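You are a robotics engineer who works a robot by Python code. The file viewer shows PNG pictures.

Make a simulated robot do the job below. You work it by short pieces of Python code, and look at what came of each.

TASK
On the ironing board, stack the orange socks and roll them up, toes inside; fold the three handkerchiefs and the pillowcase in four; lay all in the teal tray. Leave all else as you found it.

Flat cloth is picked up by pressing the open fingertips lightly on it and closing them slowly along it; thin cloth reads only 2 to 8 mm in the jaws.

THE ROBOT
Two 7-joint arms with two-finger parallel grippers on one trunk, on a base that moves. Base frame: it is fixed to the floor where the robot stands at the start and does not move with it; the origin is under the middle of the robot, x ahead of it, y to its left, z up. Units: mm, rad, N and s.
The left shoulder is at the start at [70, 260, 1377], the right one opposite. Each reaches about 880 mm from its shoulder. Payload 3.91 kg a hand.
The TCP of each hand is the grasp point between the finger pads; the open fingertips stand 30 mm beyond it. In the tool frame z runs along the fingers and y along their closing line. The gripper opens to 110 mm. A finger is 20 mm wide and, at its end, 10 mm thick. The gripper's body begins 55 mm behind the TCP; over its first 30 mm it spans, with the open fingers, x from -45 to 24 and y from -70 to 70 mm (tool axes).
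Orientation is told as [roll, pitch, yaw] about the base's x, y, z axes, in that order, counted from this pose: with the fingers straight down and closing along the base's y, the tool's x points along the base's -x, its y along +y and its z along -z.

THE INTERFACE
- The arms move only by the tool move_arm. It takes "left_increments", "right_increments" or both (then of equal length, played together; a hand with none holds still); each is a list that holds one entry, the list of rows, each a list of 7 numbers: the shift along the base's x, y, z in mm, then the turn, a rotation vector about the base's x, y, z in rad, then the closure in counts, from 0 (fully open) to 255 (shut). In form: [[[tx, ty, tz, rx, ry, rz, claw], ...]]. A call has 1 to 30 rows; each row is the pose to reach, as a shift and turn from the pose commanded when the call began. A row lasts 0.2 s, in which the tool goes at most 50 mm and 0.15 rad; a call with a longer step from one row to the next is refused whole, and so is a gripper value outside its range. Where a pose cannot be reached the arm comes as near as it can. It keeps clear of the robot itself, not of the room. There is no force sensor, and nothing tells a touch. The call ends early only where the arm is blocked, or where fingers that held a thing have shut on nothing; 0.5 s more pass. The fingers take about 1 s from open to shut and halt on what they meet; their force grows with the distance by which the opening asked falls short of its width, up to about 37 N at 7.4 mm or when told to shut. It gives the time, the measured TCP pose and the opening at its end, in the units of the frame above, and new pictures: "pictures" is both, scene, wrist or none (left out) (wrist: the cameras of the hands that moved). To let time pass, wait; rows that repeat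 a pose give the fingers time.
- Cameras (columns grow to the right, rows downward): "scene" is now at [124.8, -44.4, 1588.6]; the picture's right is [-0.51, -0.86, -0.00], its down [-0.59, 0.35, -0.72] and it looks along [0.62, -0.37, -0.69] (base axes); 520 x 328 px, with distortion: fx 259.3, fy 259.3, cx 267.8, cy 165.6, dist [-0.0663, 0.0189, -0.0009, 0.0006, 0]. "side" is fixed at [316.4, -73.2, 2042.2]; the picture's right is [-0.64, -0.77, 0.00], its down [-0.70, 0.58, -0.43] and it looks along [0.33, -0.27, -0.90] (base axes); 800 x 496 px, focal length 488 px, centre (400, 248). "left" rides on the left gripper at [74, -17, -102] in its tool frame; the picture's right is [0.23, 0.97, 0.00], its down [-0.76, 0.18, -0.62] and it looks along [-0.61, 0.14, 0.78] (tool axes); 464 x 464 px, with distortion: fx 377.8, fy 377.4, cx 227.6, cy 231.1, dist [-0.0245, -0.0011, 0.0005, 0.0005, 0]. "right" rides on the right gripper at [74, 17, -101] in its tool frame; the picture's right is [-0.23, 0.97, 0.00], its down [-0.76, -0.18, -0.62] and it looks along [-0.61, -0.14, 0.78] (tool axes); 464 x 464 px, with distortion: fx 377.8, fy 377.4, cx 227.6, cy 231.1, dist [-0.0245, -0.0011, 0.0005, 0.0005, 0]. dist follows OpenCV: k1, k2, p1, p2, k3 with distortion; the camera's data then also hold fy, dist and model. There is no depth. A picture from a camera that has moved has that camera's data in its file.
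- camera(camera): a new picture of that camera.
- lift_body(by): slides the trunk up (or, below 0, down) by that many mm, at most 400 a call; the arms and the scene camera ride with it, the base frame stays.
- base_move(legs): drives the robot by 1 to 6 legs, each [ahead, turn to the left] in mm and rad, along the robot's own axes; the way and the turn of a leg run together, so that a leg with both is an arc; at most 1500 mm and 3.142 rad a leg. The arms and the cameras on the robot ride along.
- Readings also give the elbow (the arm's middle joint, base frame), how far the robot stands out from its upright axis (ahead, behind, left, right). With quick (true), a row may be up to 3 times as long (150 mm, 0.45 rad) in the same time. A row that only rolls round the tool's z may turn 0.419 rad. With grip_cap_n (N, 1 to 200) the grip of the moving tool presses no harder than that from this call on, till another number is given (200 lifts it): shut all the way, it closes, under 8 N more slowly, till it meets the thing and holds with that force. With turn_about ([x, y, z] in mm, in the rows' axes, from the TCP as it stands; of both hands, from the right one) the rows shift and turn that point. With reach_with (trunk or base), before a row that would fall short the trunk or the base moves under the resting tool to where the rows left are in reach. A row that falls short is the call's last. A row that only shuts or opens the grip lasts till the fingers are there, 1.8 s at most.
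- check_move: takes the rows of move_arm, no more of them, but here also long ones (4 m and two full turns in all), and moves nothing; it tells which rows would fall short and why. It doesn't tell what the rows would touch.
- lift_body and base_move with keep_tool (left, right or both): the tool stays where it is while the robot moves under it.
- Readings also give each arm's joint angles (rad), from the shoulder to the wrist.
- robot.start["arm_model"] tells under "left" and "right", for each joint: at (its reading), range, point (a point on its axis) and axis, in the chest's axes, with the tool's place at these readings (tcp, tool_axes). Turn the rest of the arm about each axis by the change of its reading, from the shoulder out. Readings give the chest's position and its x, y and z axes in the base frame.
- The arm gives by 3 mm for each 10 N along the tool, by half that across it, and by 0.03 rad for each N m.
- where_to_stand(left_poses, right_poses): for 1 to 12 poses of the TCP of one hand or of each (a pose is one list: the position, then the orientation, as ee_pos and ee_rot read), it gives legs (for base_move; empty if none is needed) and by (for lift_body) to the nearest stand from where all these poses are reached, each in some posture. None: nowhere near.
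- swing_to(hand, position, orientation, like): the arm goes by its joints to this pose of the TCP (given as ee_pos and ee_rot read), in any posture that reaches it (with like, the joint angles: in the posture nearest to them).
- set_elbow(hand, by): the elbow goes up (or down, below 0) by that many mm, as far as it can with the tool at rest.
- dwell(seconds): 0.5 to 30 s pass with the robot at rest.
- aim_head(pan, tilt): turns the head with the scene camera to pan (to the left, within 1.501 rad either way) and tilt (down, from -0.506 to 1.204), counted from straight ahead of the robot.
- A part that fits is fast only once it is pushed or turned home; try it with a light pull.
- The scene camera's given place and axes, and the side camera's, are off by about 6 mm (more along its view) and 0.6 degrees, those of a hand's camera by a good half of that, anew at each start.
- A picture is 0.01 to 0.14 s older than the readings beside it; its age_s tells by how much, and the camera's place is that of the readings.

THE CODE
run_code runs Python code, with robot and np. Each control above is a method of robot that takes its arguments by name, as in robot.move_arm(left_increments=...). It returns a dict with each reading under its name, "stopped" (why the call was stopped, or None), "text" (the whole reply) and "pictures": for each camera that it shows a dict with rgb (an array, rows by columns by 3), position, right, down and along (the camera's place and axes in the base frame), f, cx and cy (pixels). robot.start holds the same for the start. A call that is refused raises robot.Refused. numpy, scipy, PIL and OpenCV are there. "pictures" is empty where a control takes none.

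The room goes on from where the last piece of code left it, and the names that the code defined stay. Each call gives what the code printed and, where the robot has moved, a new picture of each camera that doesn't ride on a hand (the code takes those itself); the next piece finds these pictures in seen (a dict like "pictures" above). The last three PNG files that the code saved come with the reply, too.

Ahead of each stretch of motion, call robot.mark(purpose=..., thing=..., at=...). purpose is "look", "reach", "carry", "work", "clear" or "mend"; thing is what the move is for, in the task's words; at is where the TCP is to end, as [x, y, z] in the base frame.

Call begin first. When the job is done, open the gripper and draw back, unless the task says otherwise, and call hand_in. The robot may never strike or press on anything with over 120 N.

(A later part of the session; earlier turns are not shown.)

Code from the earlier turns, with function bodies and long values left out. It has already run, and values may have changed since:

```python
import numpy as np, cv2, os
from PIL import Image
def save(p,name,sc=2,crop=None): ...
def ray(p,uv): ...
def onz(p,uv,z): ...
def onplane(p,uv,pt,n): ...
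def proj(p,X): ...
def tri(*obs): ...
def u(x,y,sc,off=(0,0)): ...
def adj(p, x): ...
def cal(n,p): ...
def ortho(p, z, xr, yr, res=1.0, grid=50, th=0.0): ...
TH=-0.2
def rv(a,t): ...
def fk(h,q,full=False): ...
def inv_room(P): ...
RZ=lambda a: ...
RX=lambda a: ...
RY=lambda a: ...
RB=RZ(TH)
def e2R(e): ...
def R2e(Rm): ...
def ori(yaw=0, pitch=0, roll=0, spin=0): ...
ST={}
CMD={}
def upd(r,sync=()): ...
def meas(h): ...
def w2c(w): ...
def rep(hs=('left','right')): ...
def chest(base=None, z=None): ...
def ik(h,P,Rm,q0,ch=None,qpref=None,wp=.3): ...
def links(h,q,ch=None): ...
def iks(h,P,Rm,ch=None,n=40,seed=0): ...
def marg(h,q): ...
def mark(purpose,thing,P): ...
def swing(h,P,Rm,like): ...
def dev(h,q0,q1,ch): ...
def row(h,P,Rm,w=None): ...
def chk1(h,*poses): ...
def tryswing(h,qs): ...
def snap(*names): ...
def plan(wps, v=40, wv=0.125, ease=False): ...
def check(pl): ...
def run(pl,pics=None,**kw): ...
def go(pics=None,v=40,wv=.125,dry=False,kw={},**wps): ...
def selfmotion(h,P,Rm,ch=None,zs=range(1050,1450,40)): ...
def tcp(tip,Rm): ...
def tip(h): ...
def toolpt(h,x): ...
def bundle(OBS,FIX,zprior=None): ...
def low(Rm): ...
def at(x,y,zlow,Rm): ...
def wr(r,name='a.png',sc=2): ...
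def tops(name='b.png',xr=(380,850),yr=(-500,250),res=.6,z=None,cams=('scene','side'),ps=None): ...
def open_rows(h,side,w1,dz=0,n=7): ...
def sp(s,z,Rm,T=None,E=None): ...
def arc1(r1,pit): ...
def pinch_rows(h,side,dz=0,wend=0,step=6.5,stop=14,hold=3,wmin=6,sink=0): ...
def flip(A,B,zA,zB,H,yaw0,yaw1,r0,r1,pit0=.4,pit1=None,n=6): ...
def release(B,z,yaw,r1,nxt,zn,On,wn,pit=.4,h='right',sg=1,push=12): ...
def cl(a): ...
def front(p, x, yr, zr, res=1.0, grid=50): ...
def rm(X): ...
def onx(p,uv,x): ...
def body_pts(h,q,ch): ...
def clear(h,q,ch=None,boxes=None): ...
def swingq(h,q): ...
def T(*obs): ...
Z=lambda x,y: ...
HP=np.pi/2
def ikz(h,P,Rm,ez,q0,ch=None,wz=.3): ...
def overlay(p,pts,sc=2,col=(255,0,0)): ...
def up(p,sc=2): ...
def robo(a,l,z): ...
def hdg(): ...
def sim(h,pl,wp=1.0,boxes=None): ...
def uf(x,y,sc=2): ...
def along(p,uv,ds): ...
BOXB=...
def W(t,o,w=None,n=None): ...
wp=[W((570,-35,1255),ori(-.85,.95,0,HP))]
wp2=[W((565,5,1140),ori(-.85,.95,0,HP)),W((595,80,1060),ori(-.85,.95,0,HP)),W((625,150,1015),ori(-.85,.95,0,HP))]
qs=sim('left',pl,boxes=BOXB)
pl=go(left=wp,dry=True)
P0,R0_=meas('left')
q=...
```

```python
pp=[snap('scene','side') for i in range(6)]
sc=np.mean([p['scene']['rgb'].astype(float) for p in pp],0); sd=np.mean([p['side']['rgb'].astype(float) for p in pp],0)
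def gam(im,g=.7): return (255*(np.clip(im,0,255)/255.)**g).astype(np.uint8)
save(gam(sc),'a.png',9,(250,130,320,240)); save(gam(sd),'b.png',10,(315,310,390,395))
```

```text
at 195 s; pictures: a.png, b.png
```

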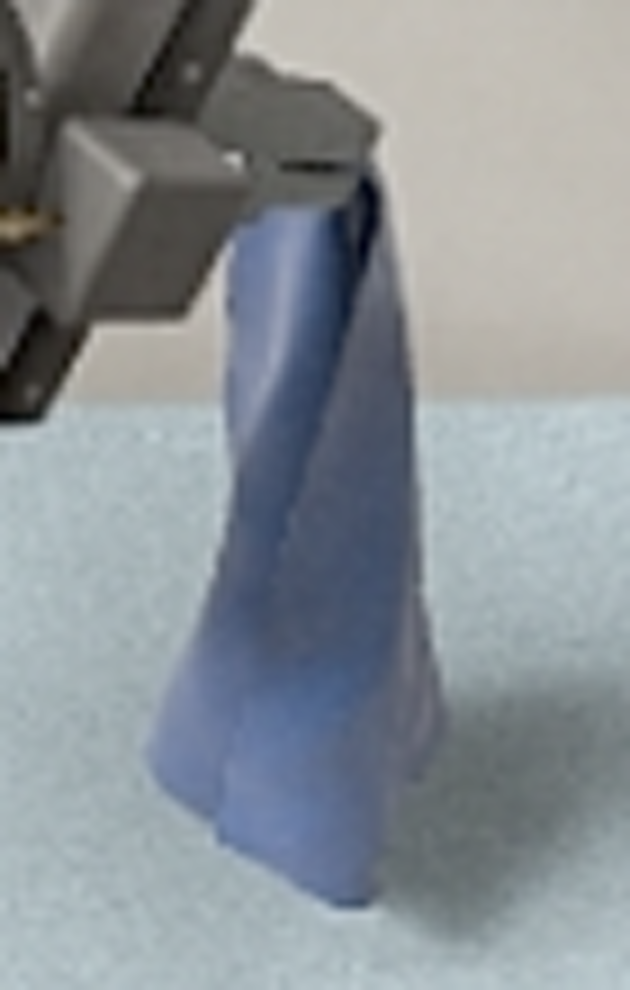

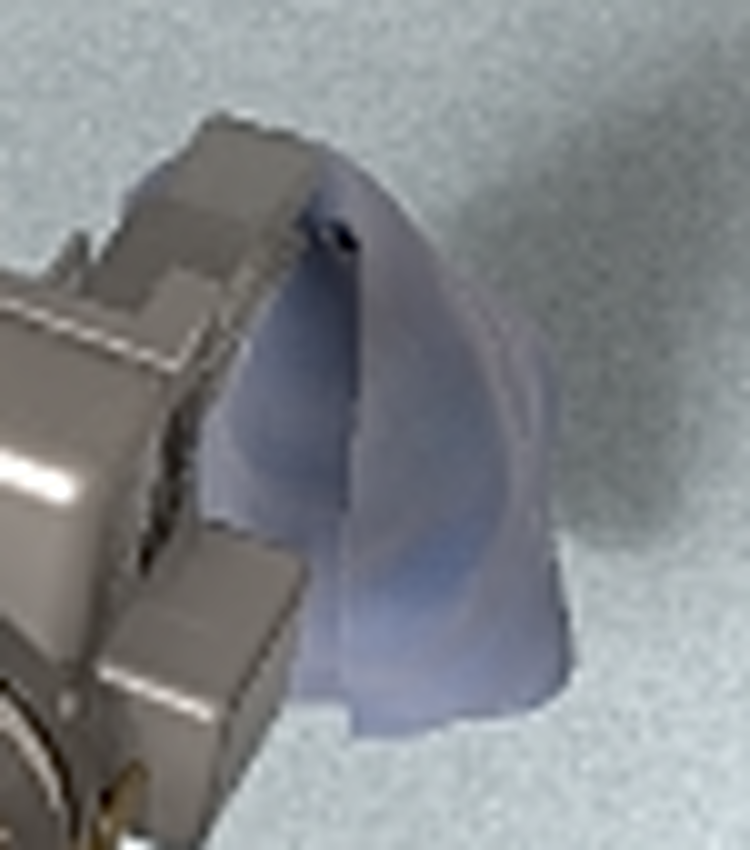

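```python
print(T((cal('scene',pp[0]['scene']),u(215,840,9,(250,130))),(cal('side',pp[0]['side']),u(355,737,10,(315,310)))))
o=ori(-.85,.95,0,HP); o2=ori(-.8,1.0,0,HP)
wp=[W((510,-80,1238),o),W((560,-55,1170),o),W((660,-5,1060),o2),W((745,35,950),o2)]
pl=go(left=wp,dry=True); qs=sim('left',pl,boxes=BOXB)
for q in qs: print(q.round(2),links('left',q)[1].round())
```

```text
(array([ 530.5,   -6.3, 1010. ]), [0.6, 0.6])
14 rows: every row is in reach
left model end q [ 0.97  0.38 -1.59  1.19 -0.09 -0.15 -0.39] err 0.0 clear {'board': 36, 'iron': 423, 'rail': 214, 'wall': 102, 'coat': 68} elbow [ 430.  370. 1214.]
[ 2.02  0.2  -2.04  2.3  -0.56 -0.76  1.02] [ 476.  304. 1570.]
[ 1.98  0.13 -1.97  2.32 -0.72 -0.82  1.15] [ 483.  276. 1560.]
[ 1.92  0.11 -1.92  2.32 -0.81 -0.86  1.19] [ 490.  268. 1541.]
[ 1.81  0.16 -1.88  2.3  -0.81 -0.88  1.07] [ 500.  288. 1502.]
[ 1.66  0.26 -1.83  2.24 -0.74 -0.88  0.81] [ 504.  326. 1445.]
[ 1.52  0.35 -1.78  2.17 -0.62 -0.86  0.54] [ 496.  359. 1394.]
[ 1.4   0.42 -1.75  2.09 -0.49 -0.83  0.3 ] [ 483.  383. 1352.]
[ 1.29  0.47 -1.72  2.   -0.35 -0.77  0.09] [ 468.  400. 1319.]
[ 1.21  0.49 -1.7   1.89 -0.25 -0.68 -0.06] [ 455.  409. 1293.]
[ 1.14  0.5  -1.68  1.77 -0.17 -0.59 -0.17] [ 445.  411. 1271.]
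[ 1.09  0.49 -1.66  1.65 -0.14 -0.49 -0.24] [ 439.  408. 1255.]
[ 1.04  0.47 -1.63  1.51 -0.12 -0.38 -0.3 ] [ 434.  400. 1241.]
[ 1.    0.43 -1.61  1.36 -0.1  -0.27 -0.35] [ 431.  388. 1227.]
[ 0.97  0.38 -1.59  1.19 -0.09 -0.15 -0.39] [ 430.  370. 1214.]
at 195 s; pictures: scene, side
```

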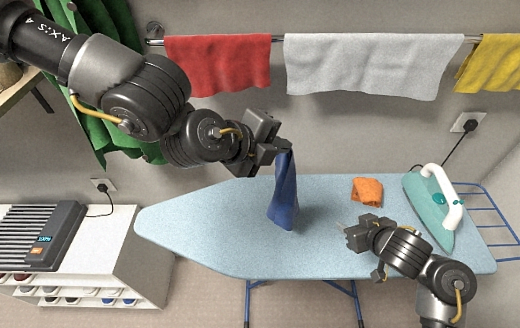

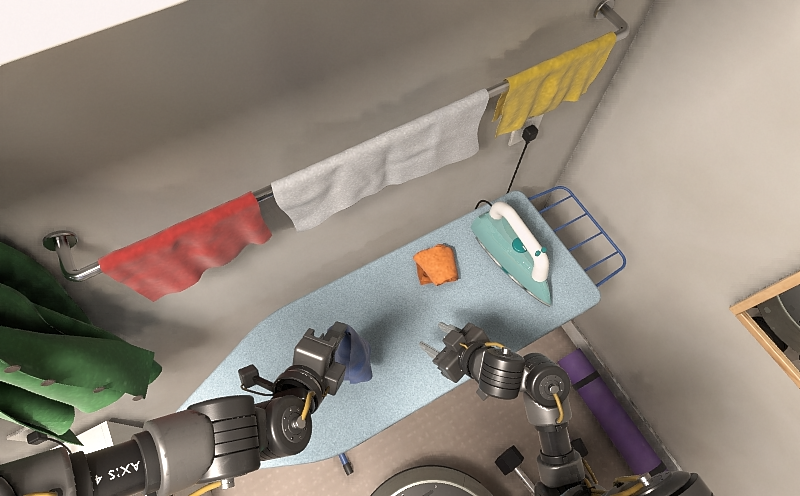

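```python
mark('carry','blue handkerchief',wp[-1][0])
r=go(left=wp,v=30,pics='wrist')
ps=snap('scene','side','right','left')
tops('a.png',(400,820),(-250,200),.5,890,ps=ps); save(ps['right'],'b.png',1.5); save(ps['left'],'c.png',1.5)
```

```text
left pos [727.7  53.  966.2] err [ 0.3 -0.1 -0. ] rot err [ 0.001 -0.001  0.004] w 1.9 q [ 1.2   0.31 -2.15  1.19  0.2  -0.18  0.  ] elbow [ 469.  350. 1272.]
t 198.5 stopped None chest z 1420.0
at 199 s; pictures: scene, side, a.png, b.png, c.png
```

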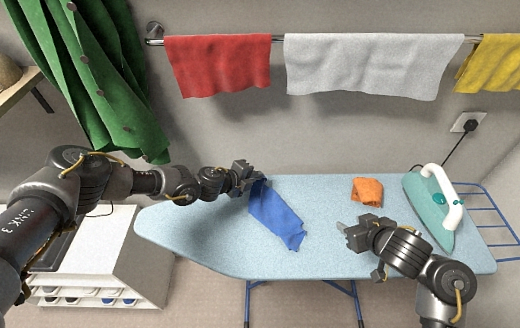

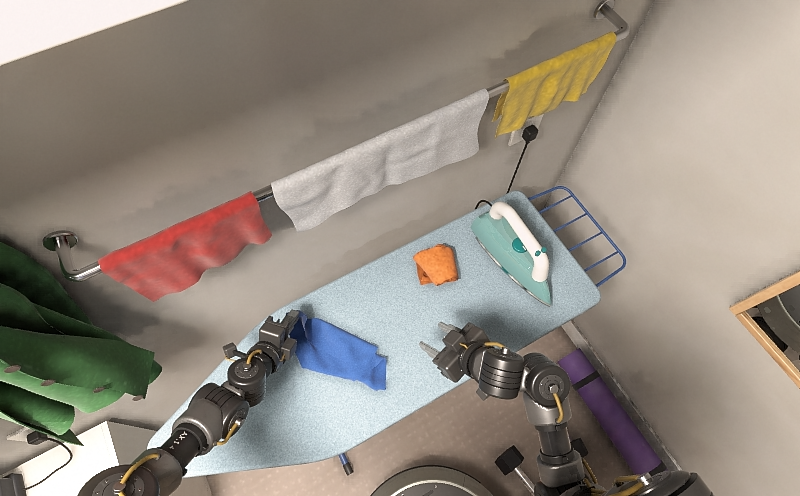

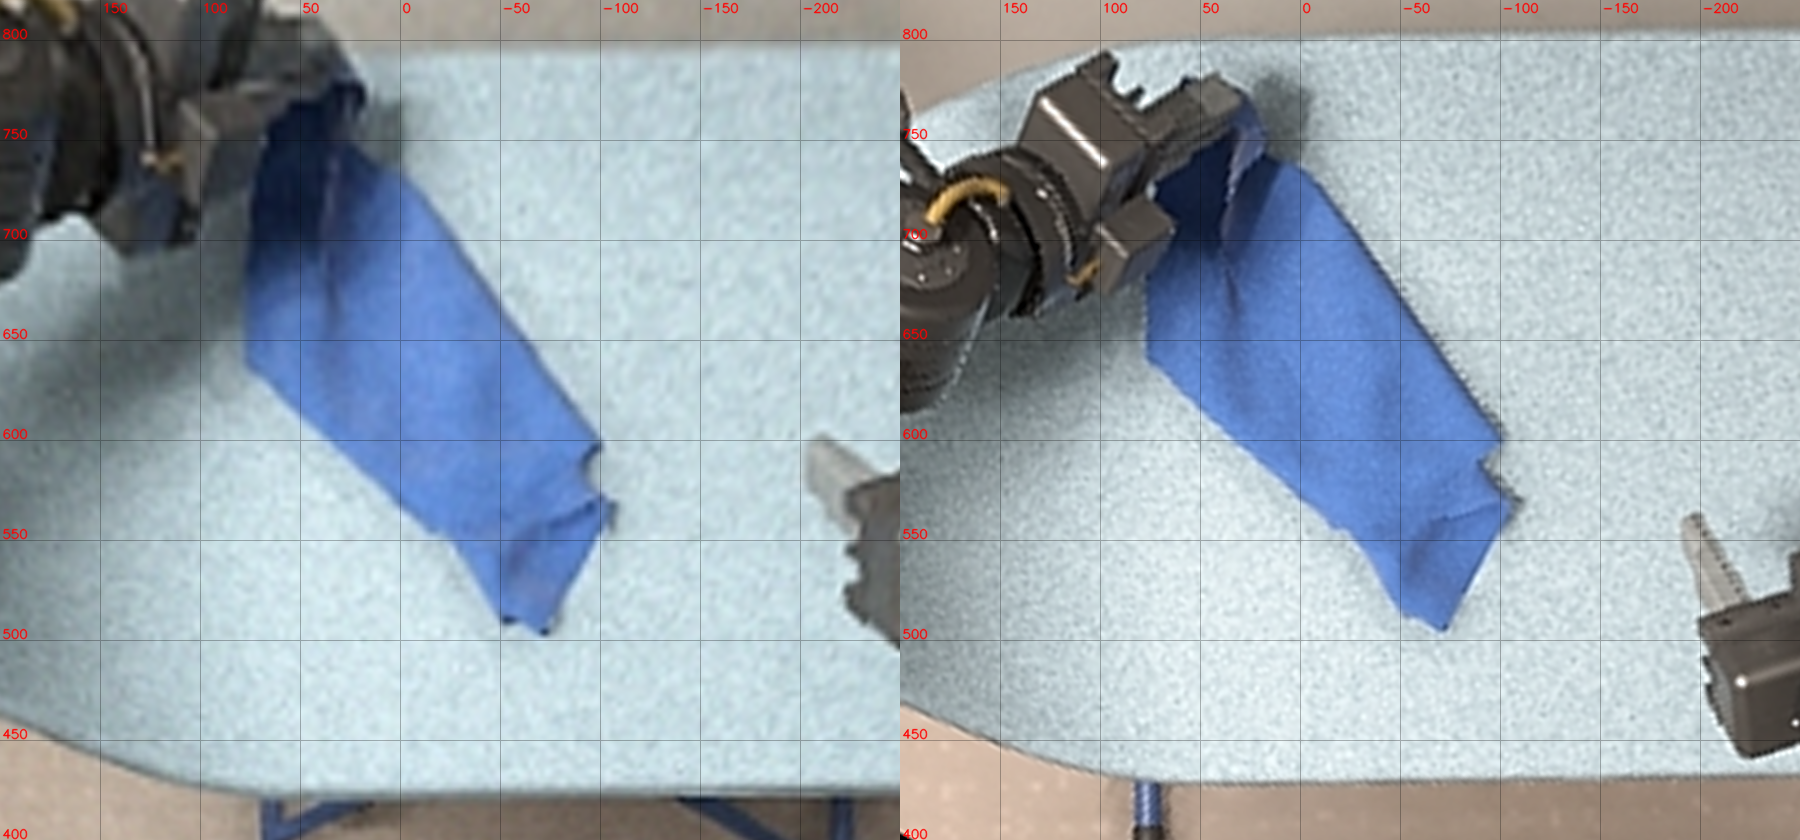

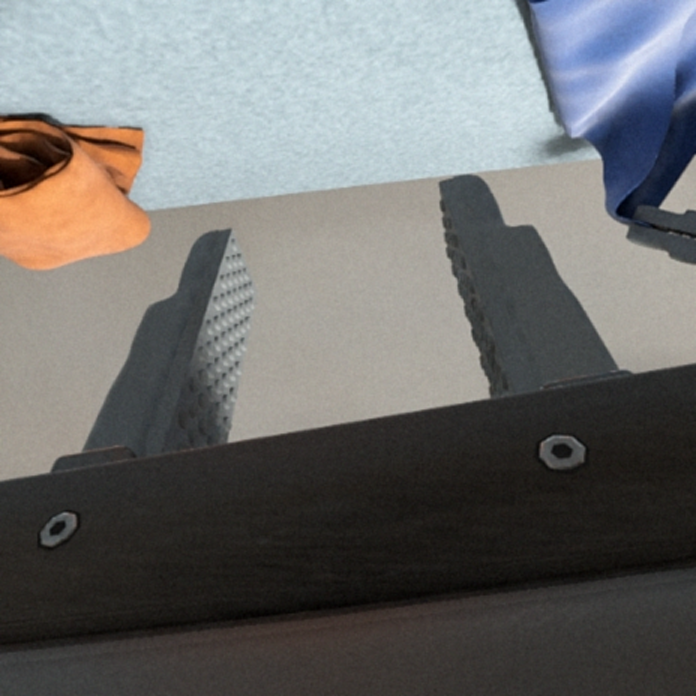

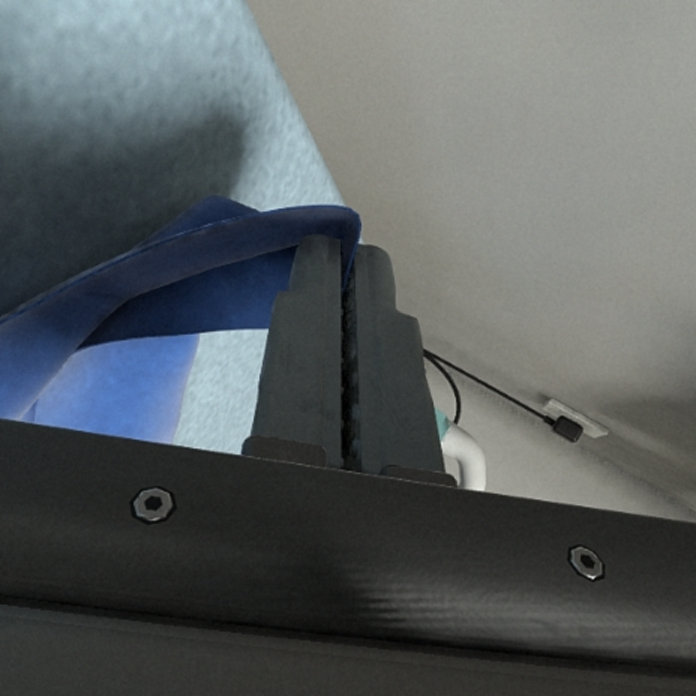

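```python
o=ori(0.1,.3); P=tcp((520,-45,985),o)
mark('reach','blue handkerchief',P)
r=go(right=[(P,o,45)],pics='wrist')
pr=cal('right',r['pictures']['right'])
save(pr['rgb'][::-1,::-1],'a.png',2)
Image.fromarray(ortho(pr,886,(490,760),(-130,110),.3,25,TH)).save('b.png')
```

```text
5 rows: right hand would fall short: row 4, 5 (row 4: joint 5, 7 at its end (1 is at the shoulder); short by 35.0 mm and 0.105 rad; another posture of the arm reaches the last pose; with reach_with the robot looks for a place from which the rows are in reach)
Traceback (most recent call last):
  File "code99", line 4, in <module>
    r=go(right=[(P,o,45)],pics='wrist')
  File "code21", line 51, in go
    raise RuntimeError('not in reach')
RuntimeError: not in reach
at 199 s; pictures: scene, side
```

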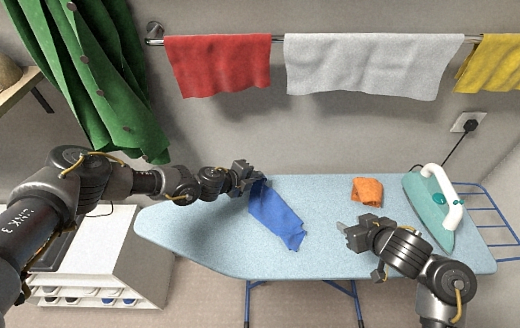

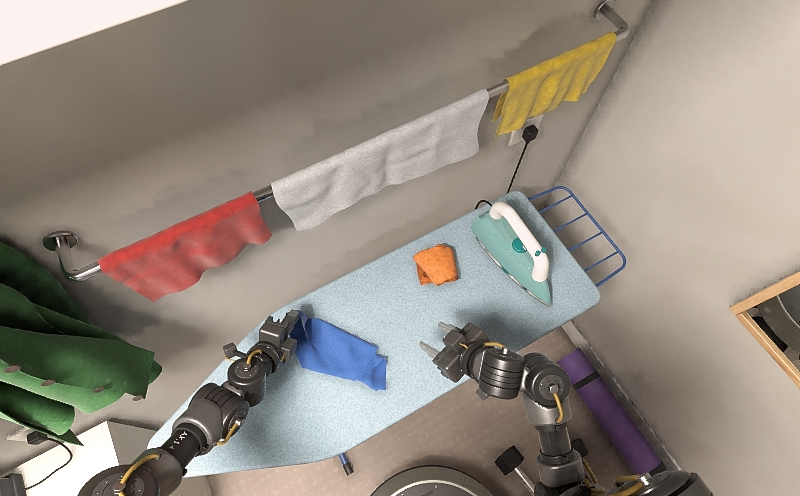

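```python
for yaw,pit in ((.25,.45),(.25,.6),(.4,.45),(.5,.35),(.5,.5),(.7,.4),(.25,.75)):
    o=ori(yaw,pit); 
    wp=[W((535,-50,985),o,45),(at(568,-35,884,o),o,45)]
    print(yaw,pit,end=' '); pl=go(right=wp,dry=True); qs=sim('right',pl,boxes={'board':BOXB['board']})
o=ori(.25,.45)
for q in iks('right',at(568,-35,884,o),o,n=20): print(q.round(2),round(marg('right',q),2),links('right',q)[1].round())
```

```text
0.25 0.45 8 rows: every row is in reach
right model end q [ 0.32  0.11 -0.76  1.6  -0.37 -1.35  0.9 ] err 0.0 clear {'board': 1} elbow [ 266. -283. 1068.]
0.25 0.6 8 rows: every row is in reach
right model end q [ 0.43  0.27 -1.1   1.66 -0.12 -1.22  1.02] err 0.0 clear {'board': 2} elbow [ 293. -335. 1087.]
0.4 0.45 8 rows: every row is in reach
right model end q [ 0.24  0.05 -0.6   1.61 -0.37 -1.32  0.59] err 0.0 clear {'board': 1} elbow [ 242. -265. 1059.]
0.5 0.35 8 rows: every row is in reach
right model end q [ 1.1   0.21 -1.77  1.5  -0.91 -0.65  2.15] err 0.0 clear {'board': 1} elbow [ 458. -313. 1243.]
0.5 0.5 8 rows: right hand would fall short: row 3, 4, 5, 6 (row 3: the arm would meet the robot's body; short by 33.0 mm and 0.07 rad; another posture of the arm reaches the last pose; with reach_with the robot looks for a place from which the rows are in reach)
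right model end q [ 0.2   0.05 -0.54  1.63 -0.38 -1.25  0.44] err 0.0 clear {'board': 2} elbow [ 227. -263. 1054.]
0.7 0.4 8 rows: every row is in reach
right model end q [ 1.04  0.29 -1.69  1.53 -0.82 -0.64  1.82] err 0.0 clear {'board': 1} elbow [ 444. -341. 1228.]
0.25 0.75 8 rows: every row is in reach
right model end q [ 0.31  0.24 -1.15  1.66  0.45 -1.06  0.51] err 0.0 clear {'board': 3} elbow [ 252. -325. 1068.]
[ 0.52  0.19 -0.95  1.55 -0.85 -1.24  1.56] 0.59 [ 329. -310. 1103.]
[ 0.36  0.13 -0.78  1.59 -0.52 -1.33  1.07] 0.53 [ 280. -290. 1074.]
[ 0.8   0.23 -1.36  1.53 -0.98 -1.05  2.07] 0.48 [ 400. -322. 1164.]
[ 0.25  0.05 -0.73  1.61  0.02 -1.36  0.47] 0.45 [ 241. -261. 1058.]
[ 0.19 -0.04 -0.7   1.6   0.45 -1.34 -0.01] 0.36 [ 222. -226. 1054.]
at 199 s; pictures: scene, side
```

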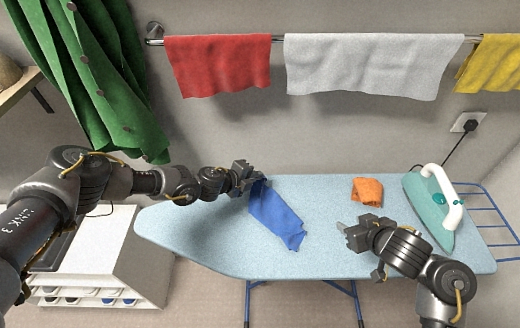

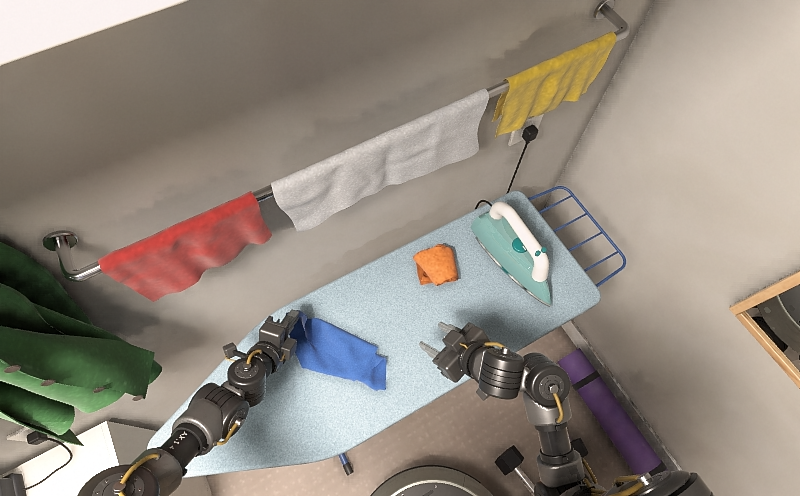

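```python
o=ori(.25,.45); P=tcp((520,-50,955),o)
mark('reach','blue handkerchief',P)
r=go(right=[(P,o,45)],pics='wrist')
pr=cal('right',r['pictures']['right'])
save(pr['rgb'][::-1,::-1],'a.png',2)
Image.fromarray(ortho(pr,886,(490,760),(-130,110),.3,25,TH)).save('b.png')
```

```text
right pos [507.8 -53.8 982.2] err [ 0.5 -0.6  0.2] rot err [-0.003 -0.001  0.   ] w 46.6 q [ 0.14  0.02 -0.51  1.94 -0.63 -1.63  0.89] elbow [ 211. -253. 1049.]
t 200.0 stopped None chest z 1419.8
at 200 s; pictures: scene, side, a.png, b.png
```

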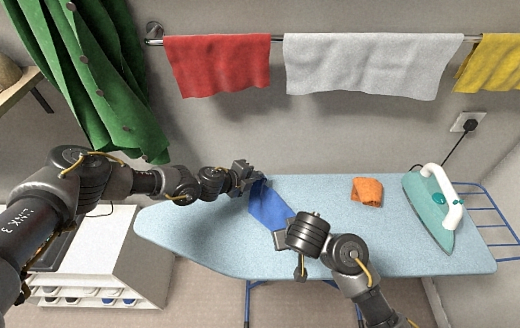

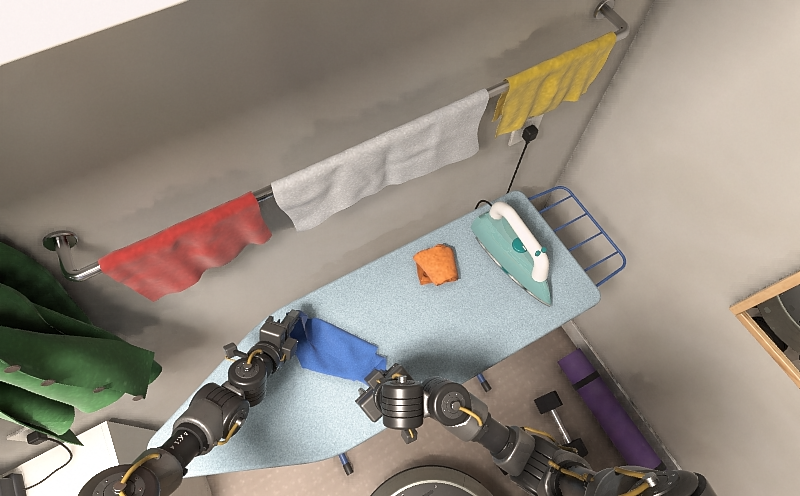

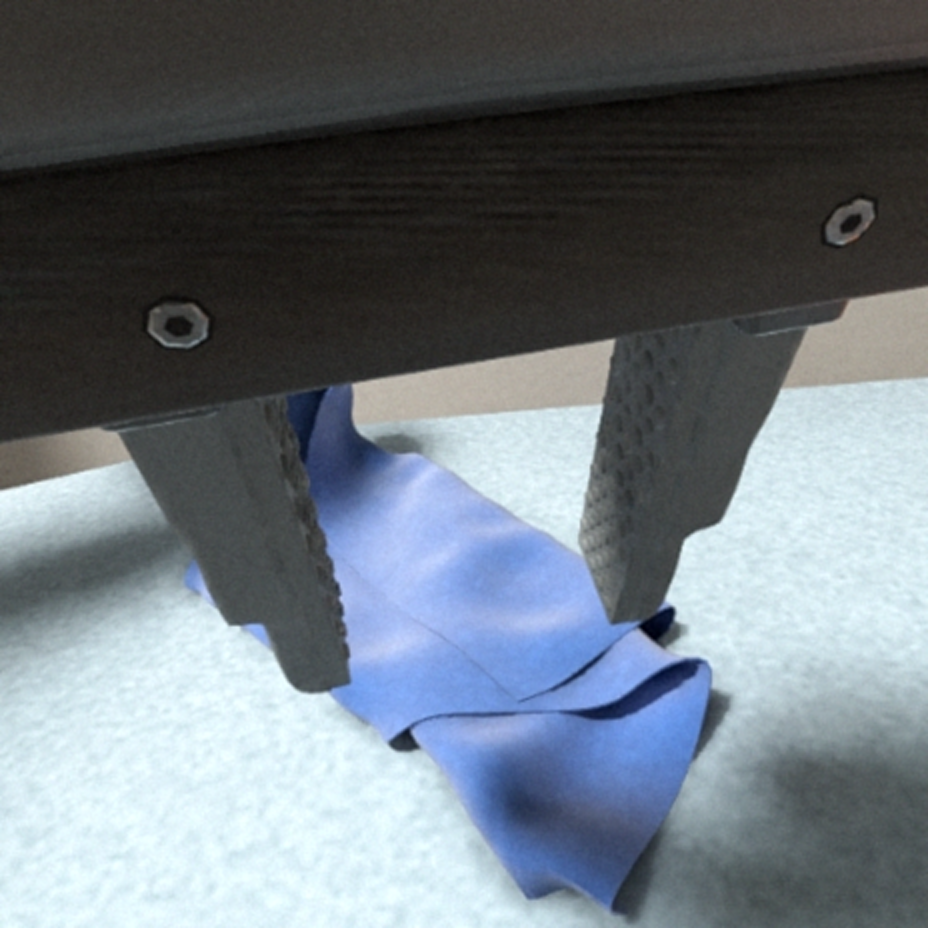

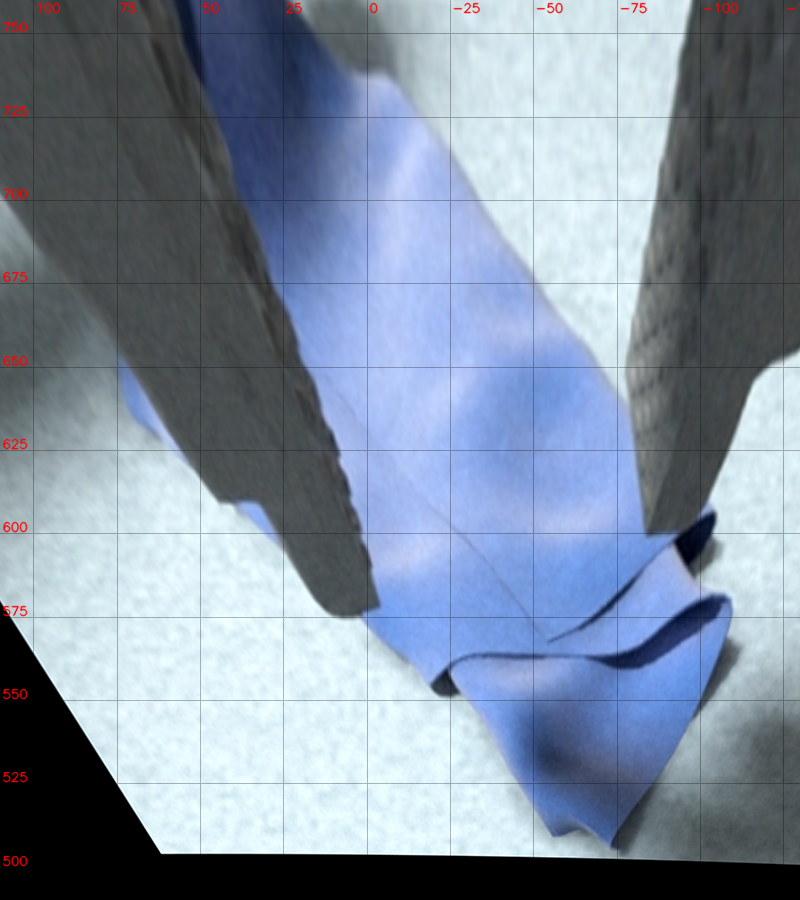

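```python
def oz(p,uv,z): return RB.T@onz(p,uv,z)
for xy in ((520,700),(430,628),(340,556),(610,650),(672,610)):
    print(xy,oz(pr,uf(*xy,2),888).round(1))
```

```text
(520, 700) [566.  -54.9 888. ]
(430, 628) [599.7 -26.4 888. ]
(340, 556) [645.6  12.5 888. ]
(610, 650) [584.8 -81.9 888. ]
(672, 610) [ 602.1 -103.4  888. ]
at 200 s; pictures: none, as the robot has not moved
```

```python
o=ori(.70,.45); e=np.array([np.cos(.7),np.sin(.7)]); n=np.array([e[1],-e[0]])
c=np.array([566,-55])+18*e+25*n
wp=[(at(*c,905,o),o,36),(at(*c,884,o),o,36,2)]
pl=go(right=wp,dry=True); sim('right',pl,boxes={'board':BOXB['board']})
mark('reach','blue handkerchief',wp[-1][0])
r=go(right=wp,pics='wrist')
save(r['pictures']['right']['rgb'][::-1,::-1],'a.png',2)
```

```text
6 rows: every row is in reach
right model end q [ 0.31  0.02 -0.3   1.48 -0.92 -1.21  0.54] err 0.0 clear {'board': 1} elbow [ 271. -262. 1069.]
right pos [585.8 -71.6 915.8] err [-0.1 -0.7  0.4] rot err [-0.003  0.001 -0.002] w 35.5 q [ 0.26 -0.03 -0.22  1.51 -0.84 -1.27  0.39] elbow [ 258. -242. 1063.]
t 201.8 stopped None chest z 1419.6
at 202 s; pictures: scene, side, a.png
```

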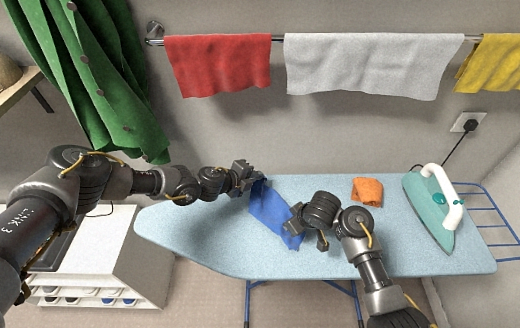

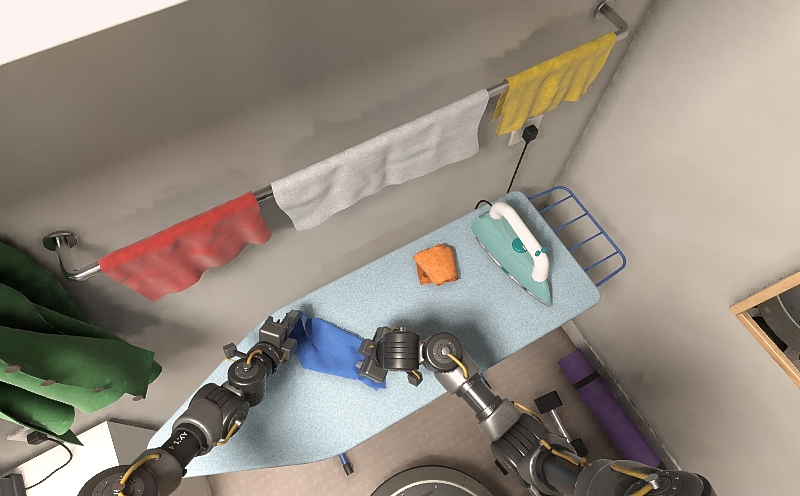

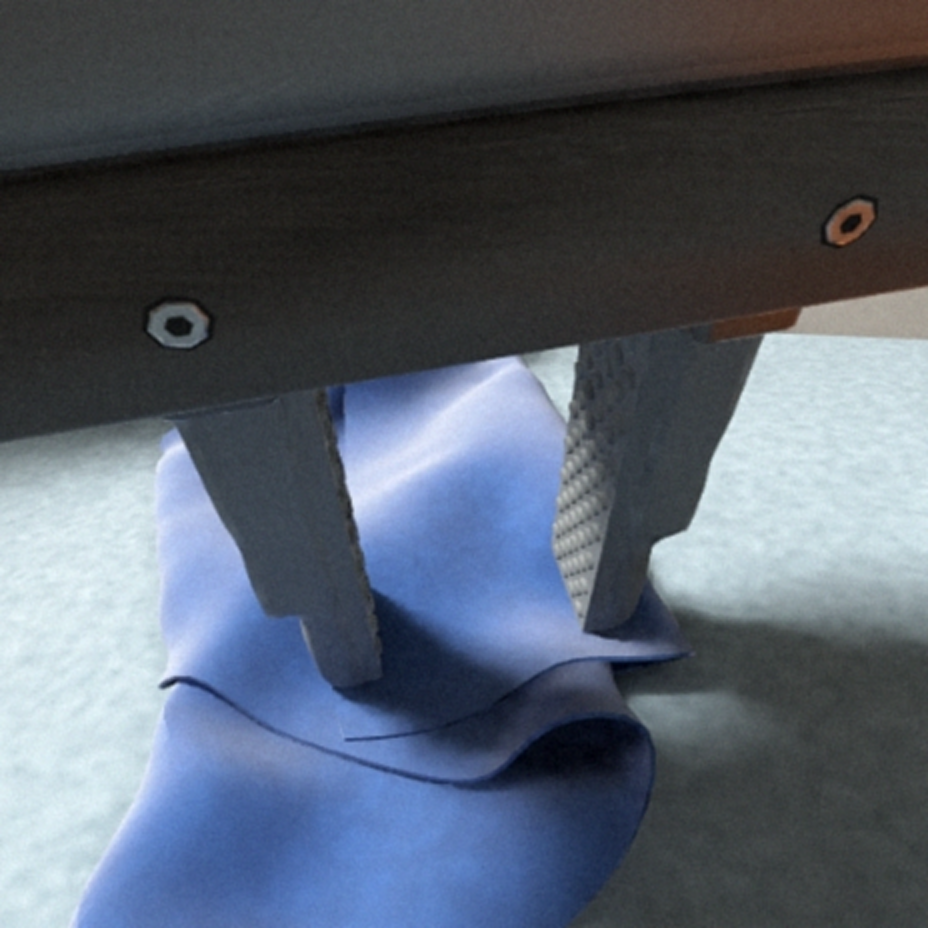

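```python
P,o=CMD['right']
rows=[(P+[0,0,-1.5],o,36)]+pinch_rows('right',-1,dz=-1.5,step=6)
mark('reach','blue handkerchief',rows[-1][0])
r=run({'right':rows},'wrist'); rep(('right',))
save(r['pictures']['right']['rgb'][::-1,::-1],'a.png',2)
```

```text
right pos [595.9 -81.8 914.4] err [0.4 0.6 0.5] rot err [-0.001  0.003 -0.003] w 2.2 q [ 0.28 -0.03 -0.19  1.48 -0.86 -1.25  0.38] elbow [ 265. -245. 1065.]
t 203.6 stopped None chest z 1419.6
at 204 s; pictures: scene, side, a.png
```

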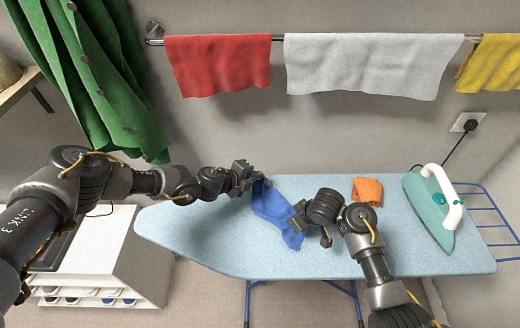

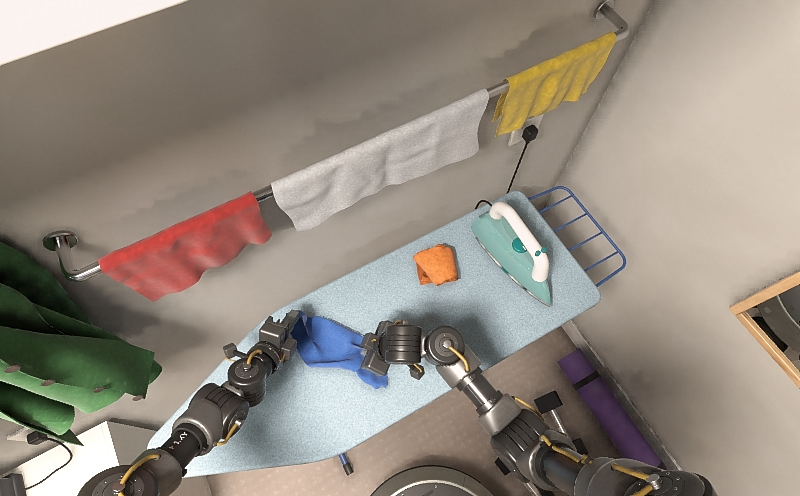

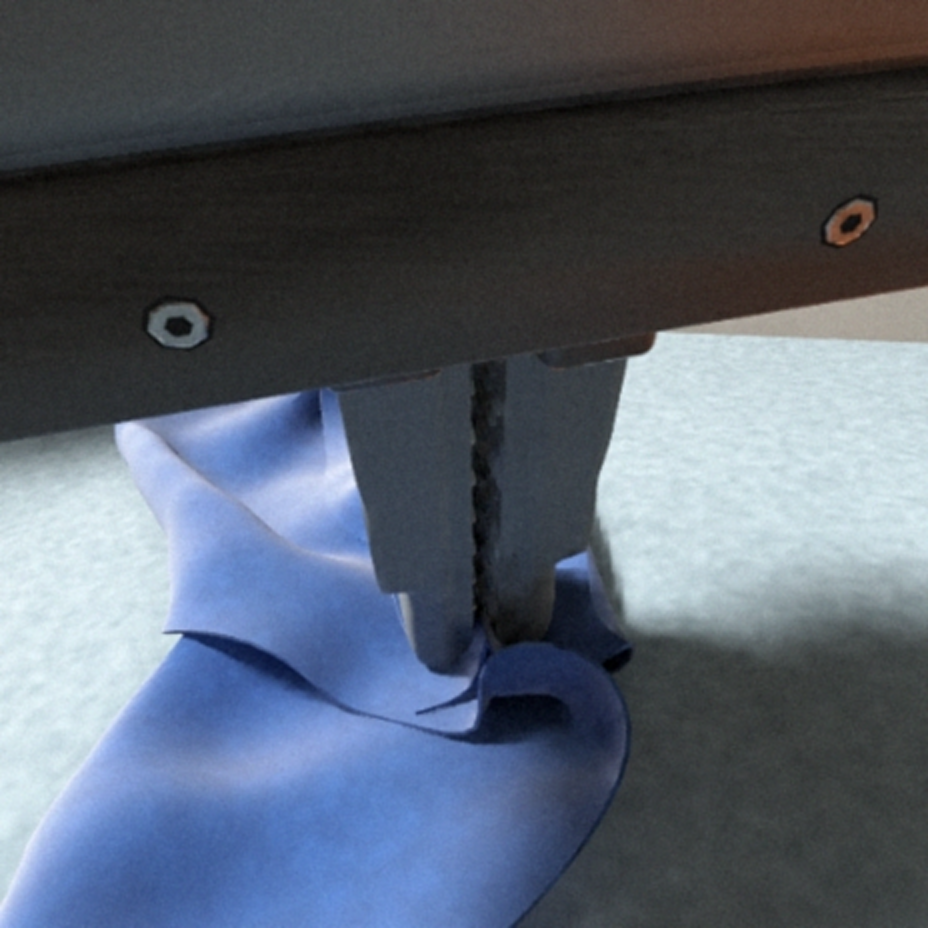

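```python
oR=ori(.85,.5); oL=ori(-.8,1.0,0,HP)
mark('work','blue handkerchief',tcp((575,-70,985),oR))
r=go(right=[W((600,-72,915),ori(.72,.45)),W((575,-70,985),oR)],left=[W((738,40,960),oL),W((705,65,1000),oL)],v=30,pics='wrist')
ps=snap('scene','side')
save(r['pictures']['right']['rgb'][::-1,::-1],'a.png',1.5); save(ps['scene'],'b.png',6,(210,140,370,290)); save(ps['side'],'c.png',5,(250,280,430,420))
```

```text
right pos [ 564.8  -80.4 1012. ] err [-0.7  0.4  0.7] rot err [-0.002 -0.004 -0.003] w 2.6 q [ 0.93  0.47 -1.23  1.82 -1.14 -0.68  1.66] elbow [ 417. -406. 1218.]
left pos [ 686.8   83.7 1016.2] err [-0.7  0.6 -0. ] rot err [ 0.001 -0.001  0.004] w 1.9 q [ 1.28  0.5  -2.11  1.54  0.15 -0.32 -0.08] elbow [ 459.  415. 1307.]
t 207.1 stopped None chest z 1420.0
at 207 s; pictures: scene, side, a.png, b.png, c.png
```

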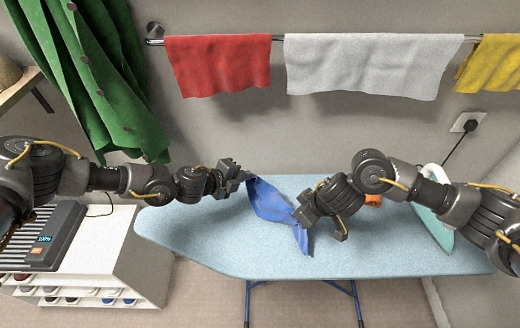

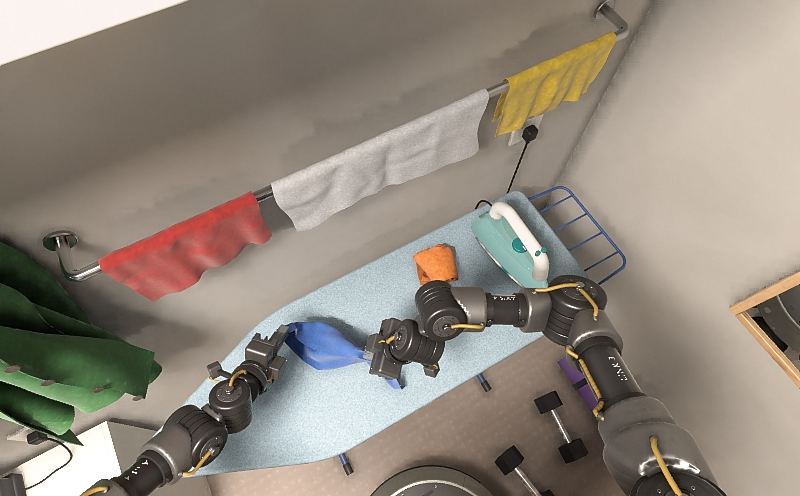

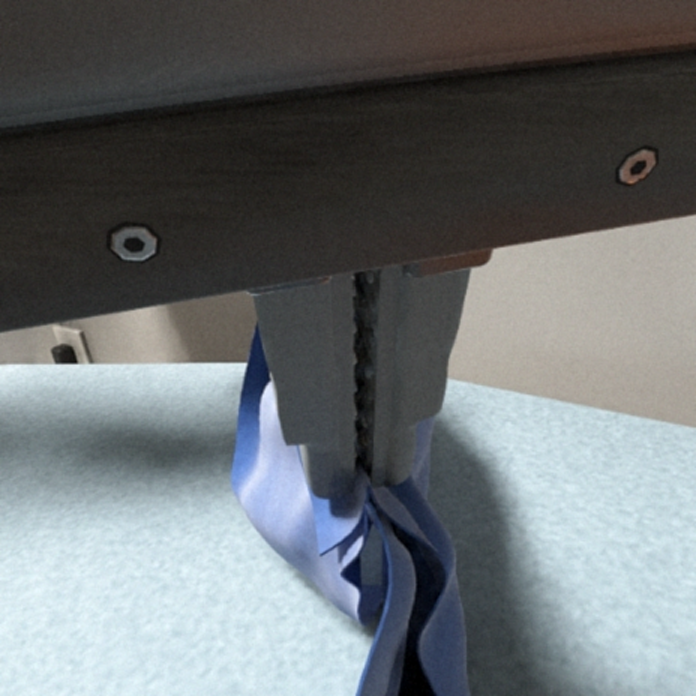

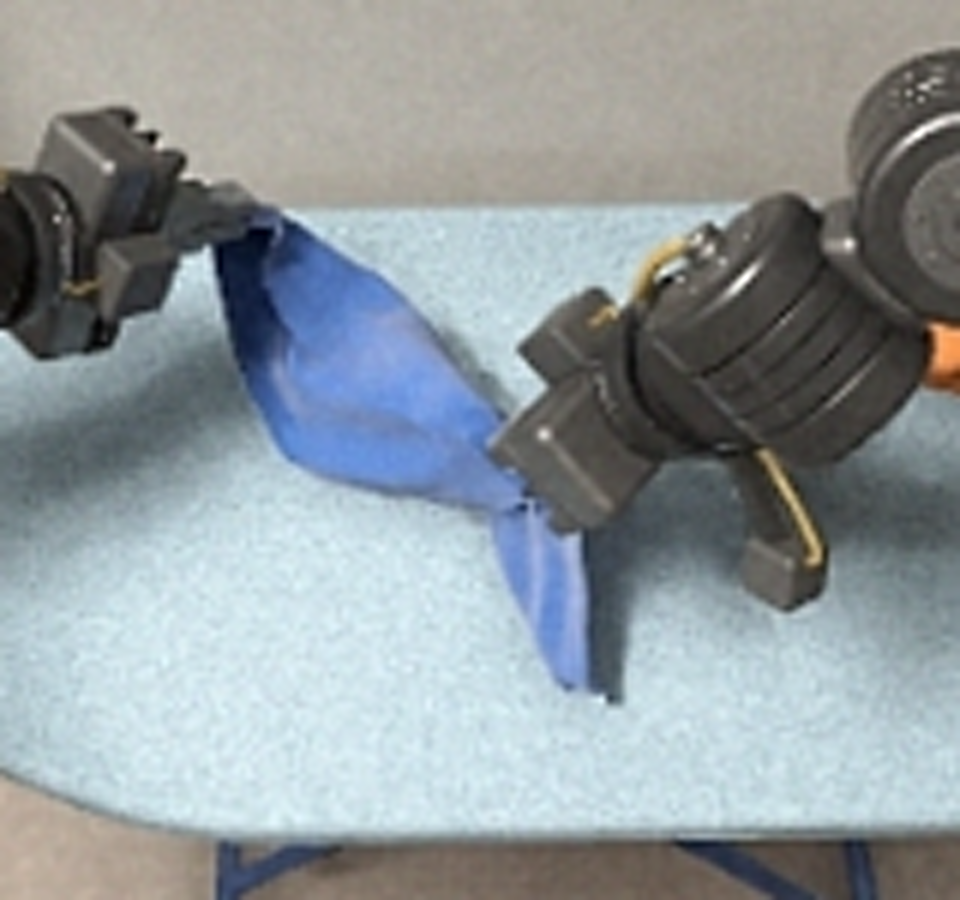

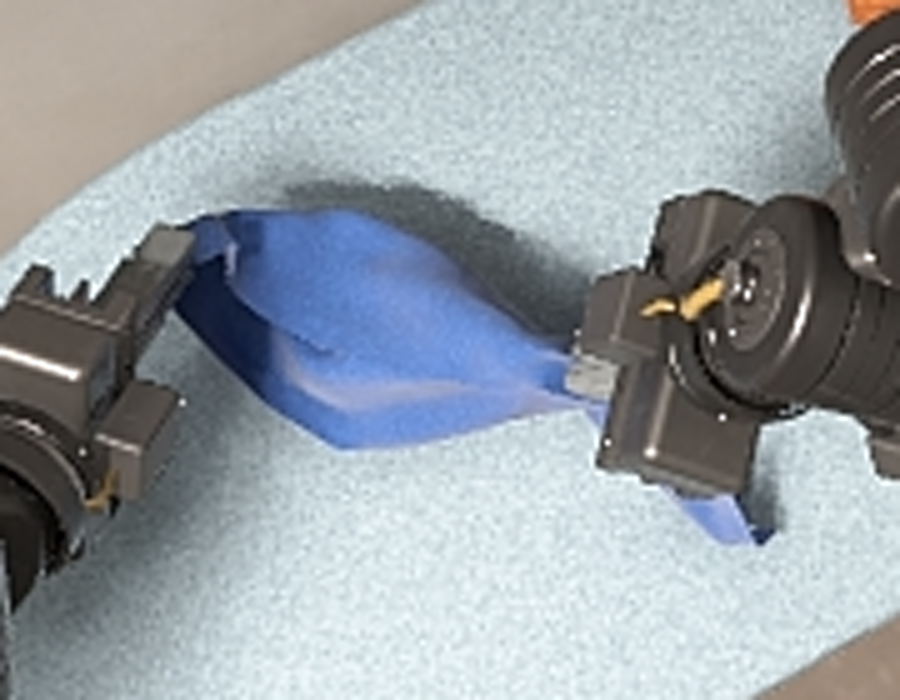

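```python
oR=ori(1.1,.45); oL=ori(-.8,1.0,0,HP)
wr_=[W((592,-100,930),ori(.95,.47)),(at(630,-140,884,oR),oR,None)]
wl_=[W((715,52,975),oL),W((722,35,955),oL)]
pl=go(right=wr_,left=wl_,v=25,dry=True); sim('right',pl,boxes=BOXB)
mark('mend','blue handkerchief',wr_[-1][0])
r=go(right=wr_,left=wl_,v=25,pics='wrist')
ps=snap('scene','side')
save(r['pictures']['right']['rgb'][::-1,::-1],'a.png',1.5); tops('b.png',(450,820),(-250,150),.5,886,ps=ps)
```

```text
6 rows: every row is in reach
right model end q [ 0.97  0.49 -1.44  1.31 -0.83 -0.24  1.02] err 0.0 clear {'board': 1, 'iron': 148, 'rail': 231, 'wall': 177, 'coat': 390} elbow [ 415. -414. 1228.]
right pos [ 623.8 -152.   916.2] err [-0.2 -0.4  0.8] rot err [ 0.007 -0.    -0.005] w 2.6 q [ 0.9   0.5  -1.28  1.32 -0.9  -0.31  0.96] elbow [ 406. -416. 1210.]
left pos [704.5  53.2 970.6] err [ 0.1  0.1 -0.6] rot err [ 0.001 -0.001  0.004] w 1.9 q [ 1.18  0.37 -2.08  1.31  0.17 -0.25 -0.08] elbow [ 462.  370. 1269.]
t 209.0 stopped None chest z 1420.0
at 209 s; pictures: scene, side, a.png, b.png
```

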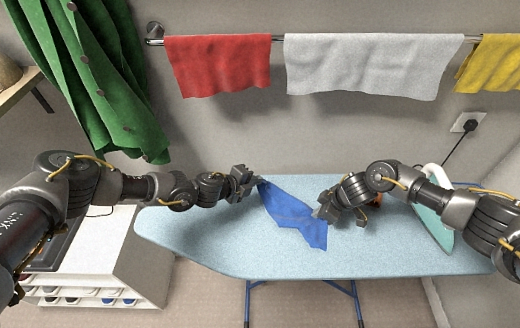

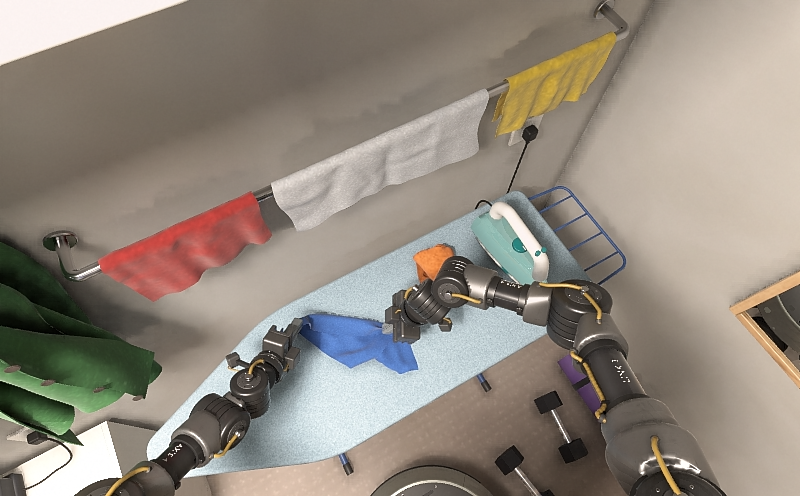

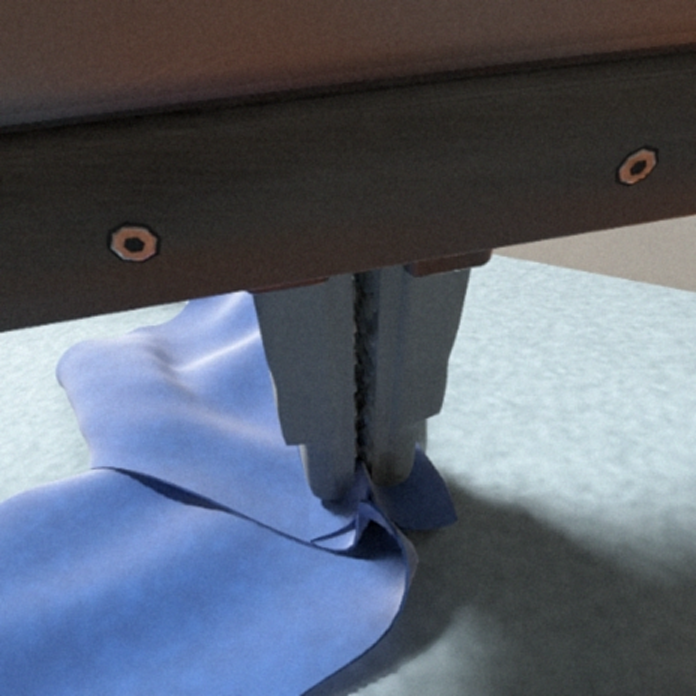

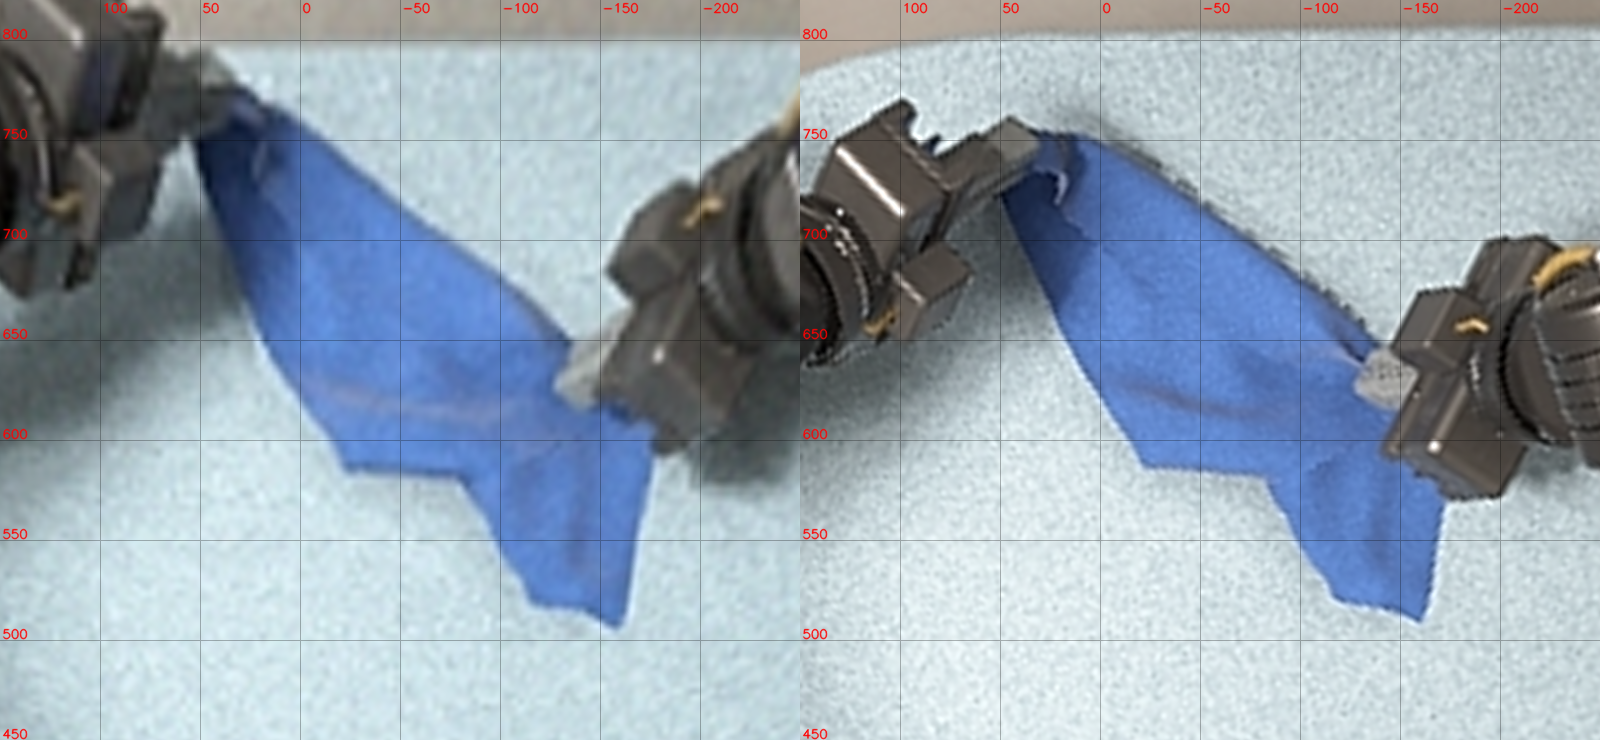

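```python
P,o=CMD['right']; e=np.array([np.cos(1.1),np.sin(1.1),0]); n=np.array([e[1],-e[0],0])
wp=[(P+[0,0,4]+4*n,o,14,1),(P+[0,0,8]+12*n,o,30,2),(P+[0,0,45]+14*n-35*e,o,40,2)]
mark('mend','blue handkerchief',wp[-1][0])
r=go(right=wp,pics='wrist')
pr=cal('right',r['pictures']['right'])
save(pr['rgb'][::-1,::-1],'a.png',2)
Image.fromarray(ortho(pr,885,(540,760),(-230,30),.3,25,TH)).save('b.png')
```

```text
right pos [ 620.5 -189.4  960.6] err [-0.2 -0.2  0.2] rot err [ 0.004 -0.     0.003] w 40.3 q [ 0.94  0.61 -1.24  1.46 -1.   -0.29  1.02] elbow [ 399. -454. 1234.]
t 211.4 stopped None chest z 1420.0
at 211 s; pictures: scene, side, a.png, b.png
```

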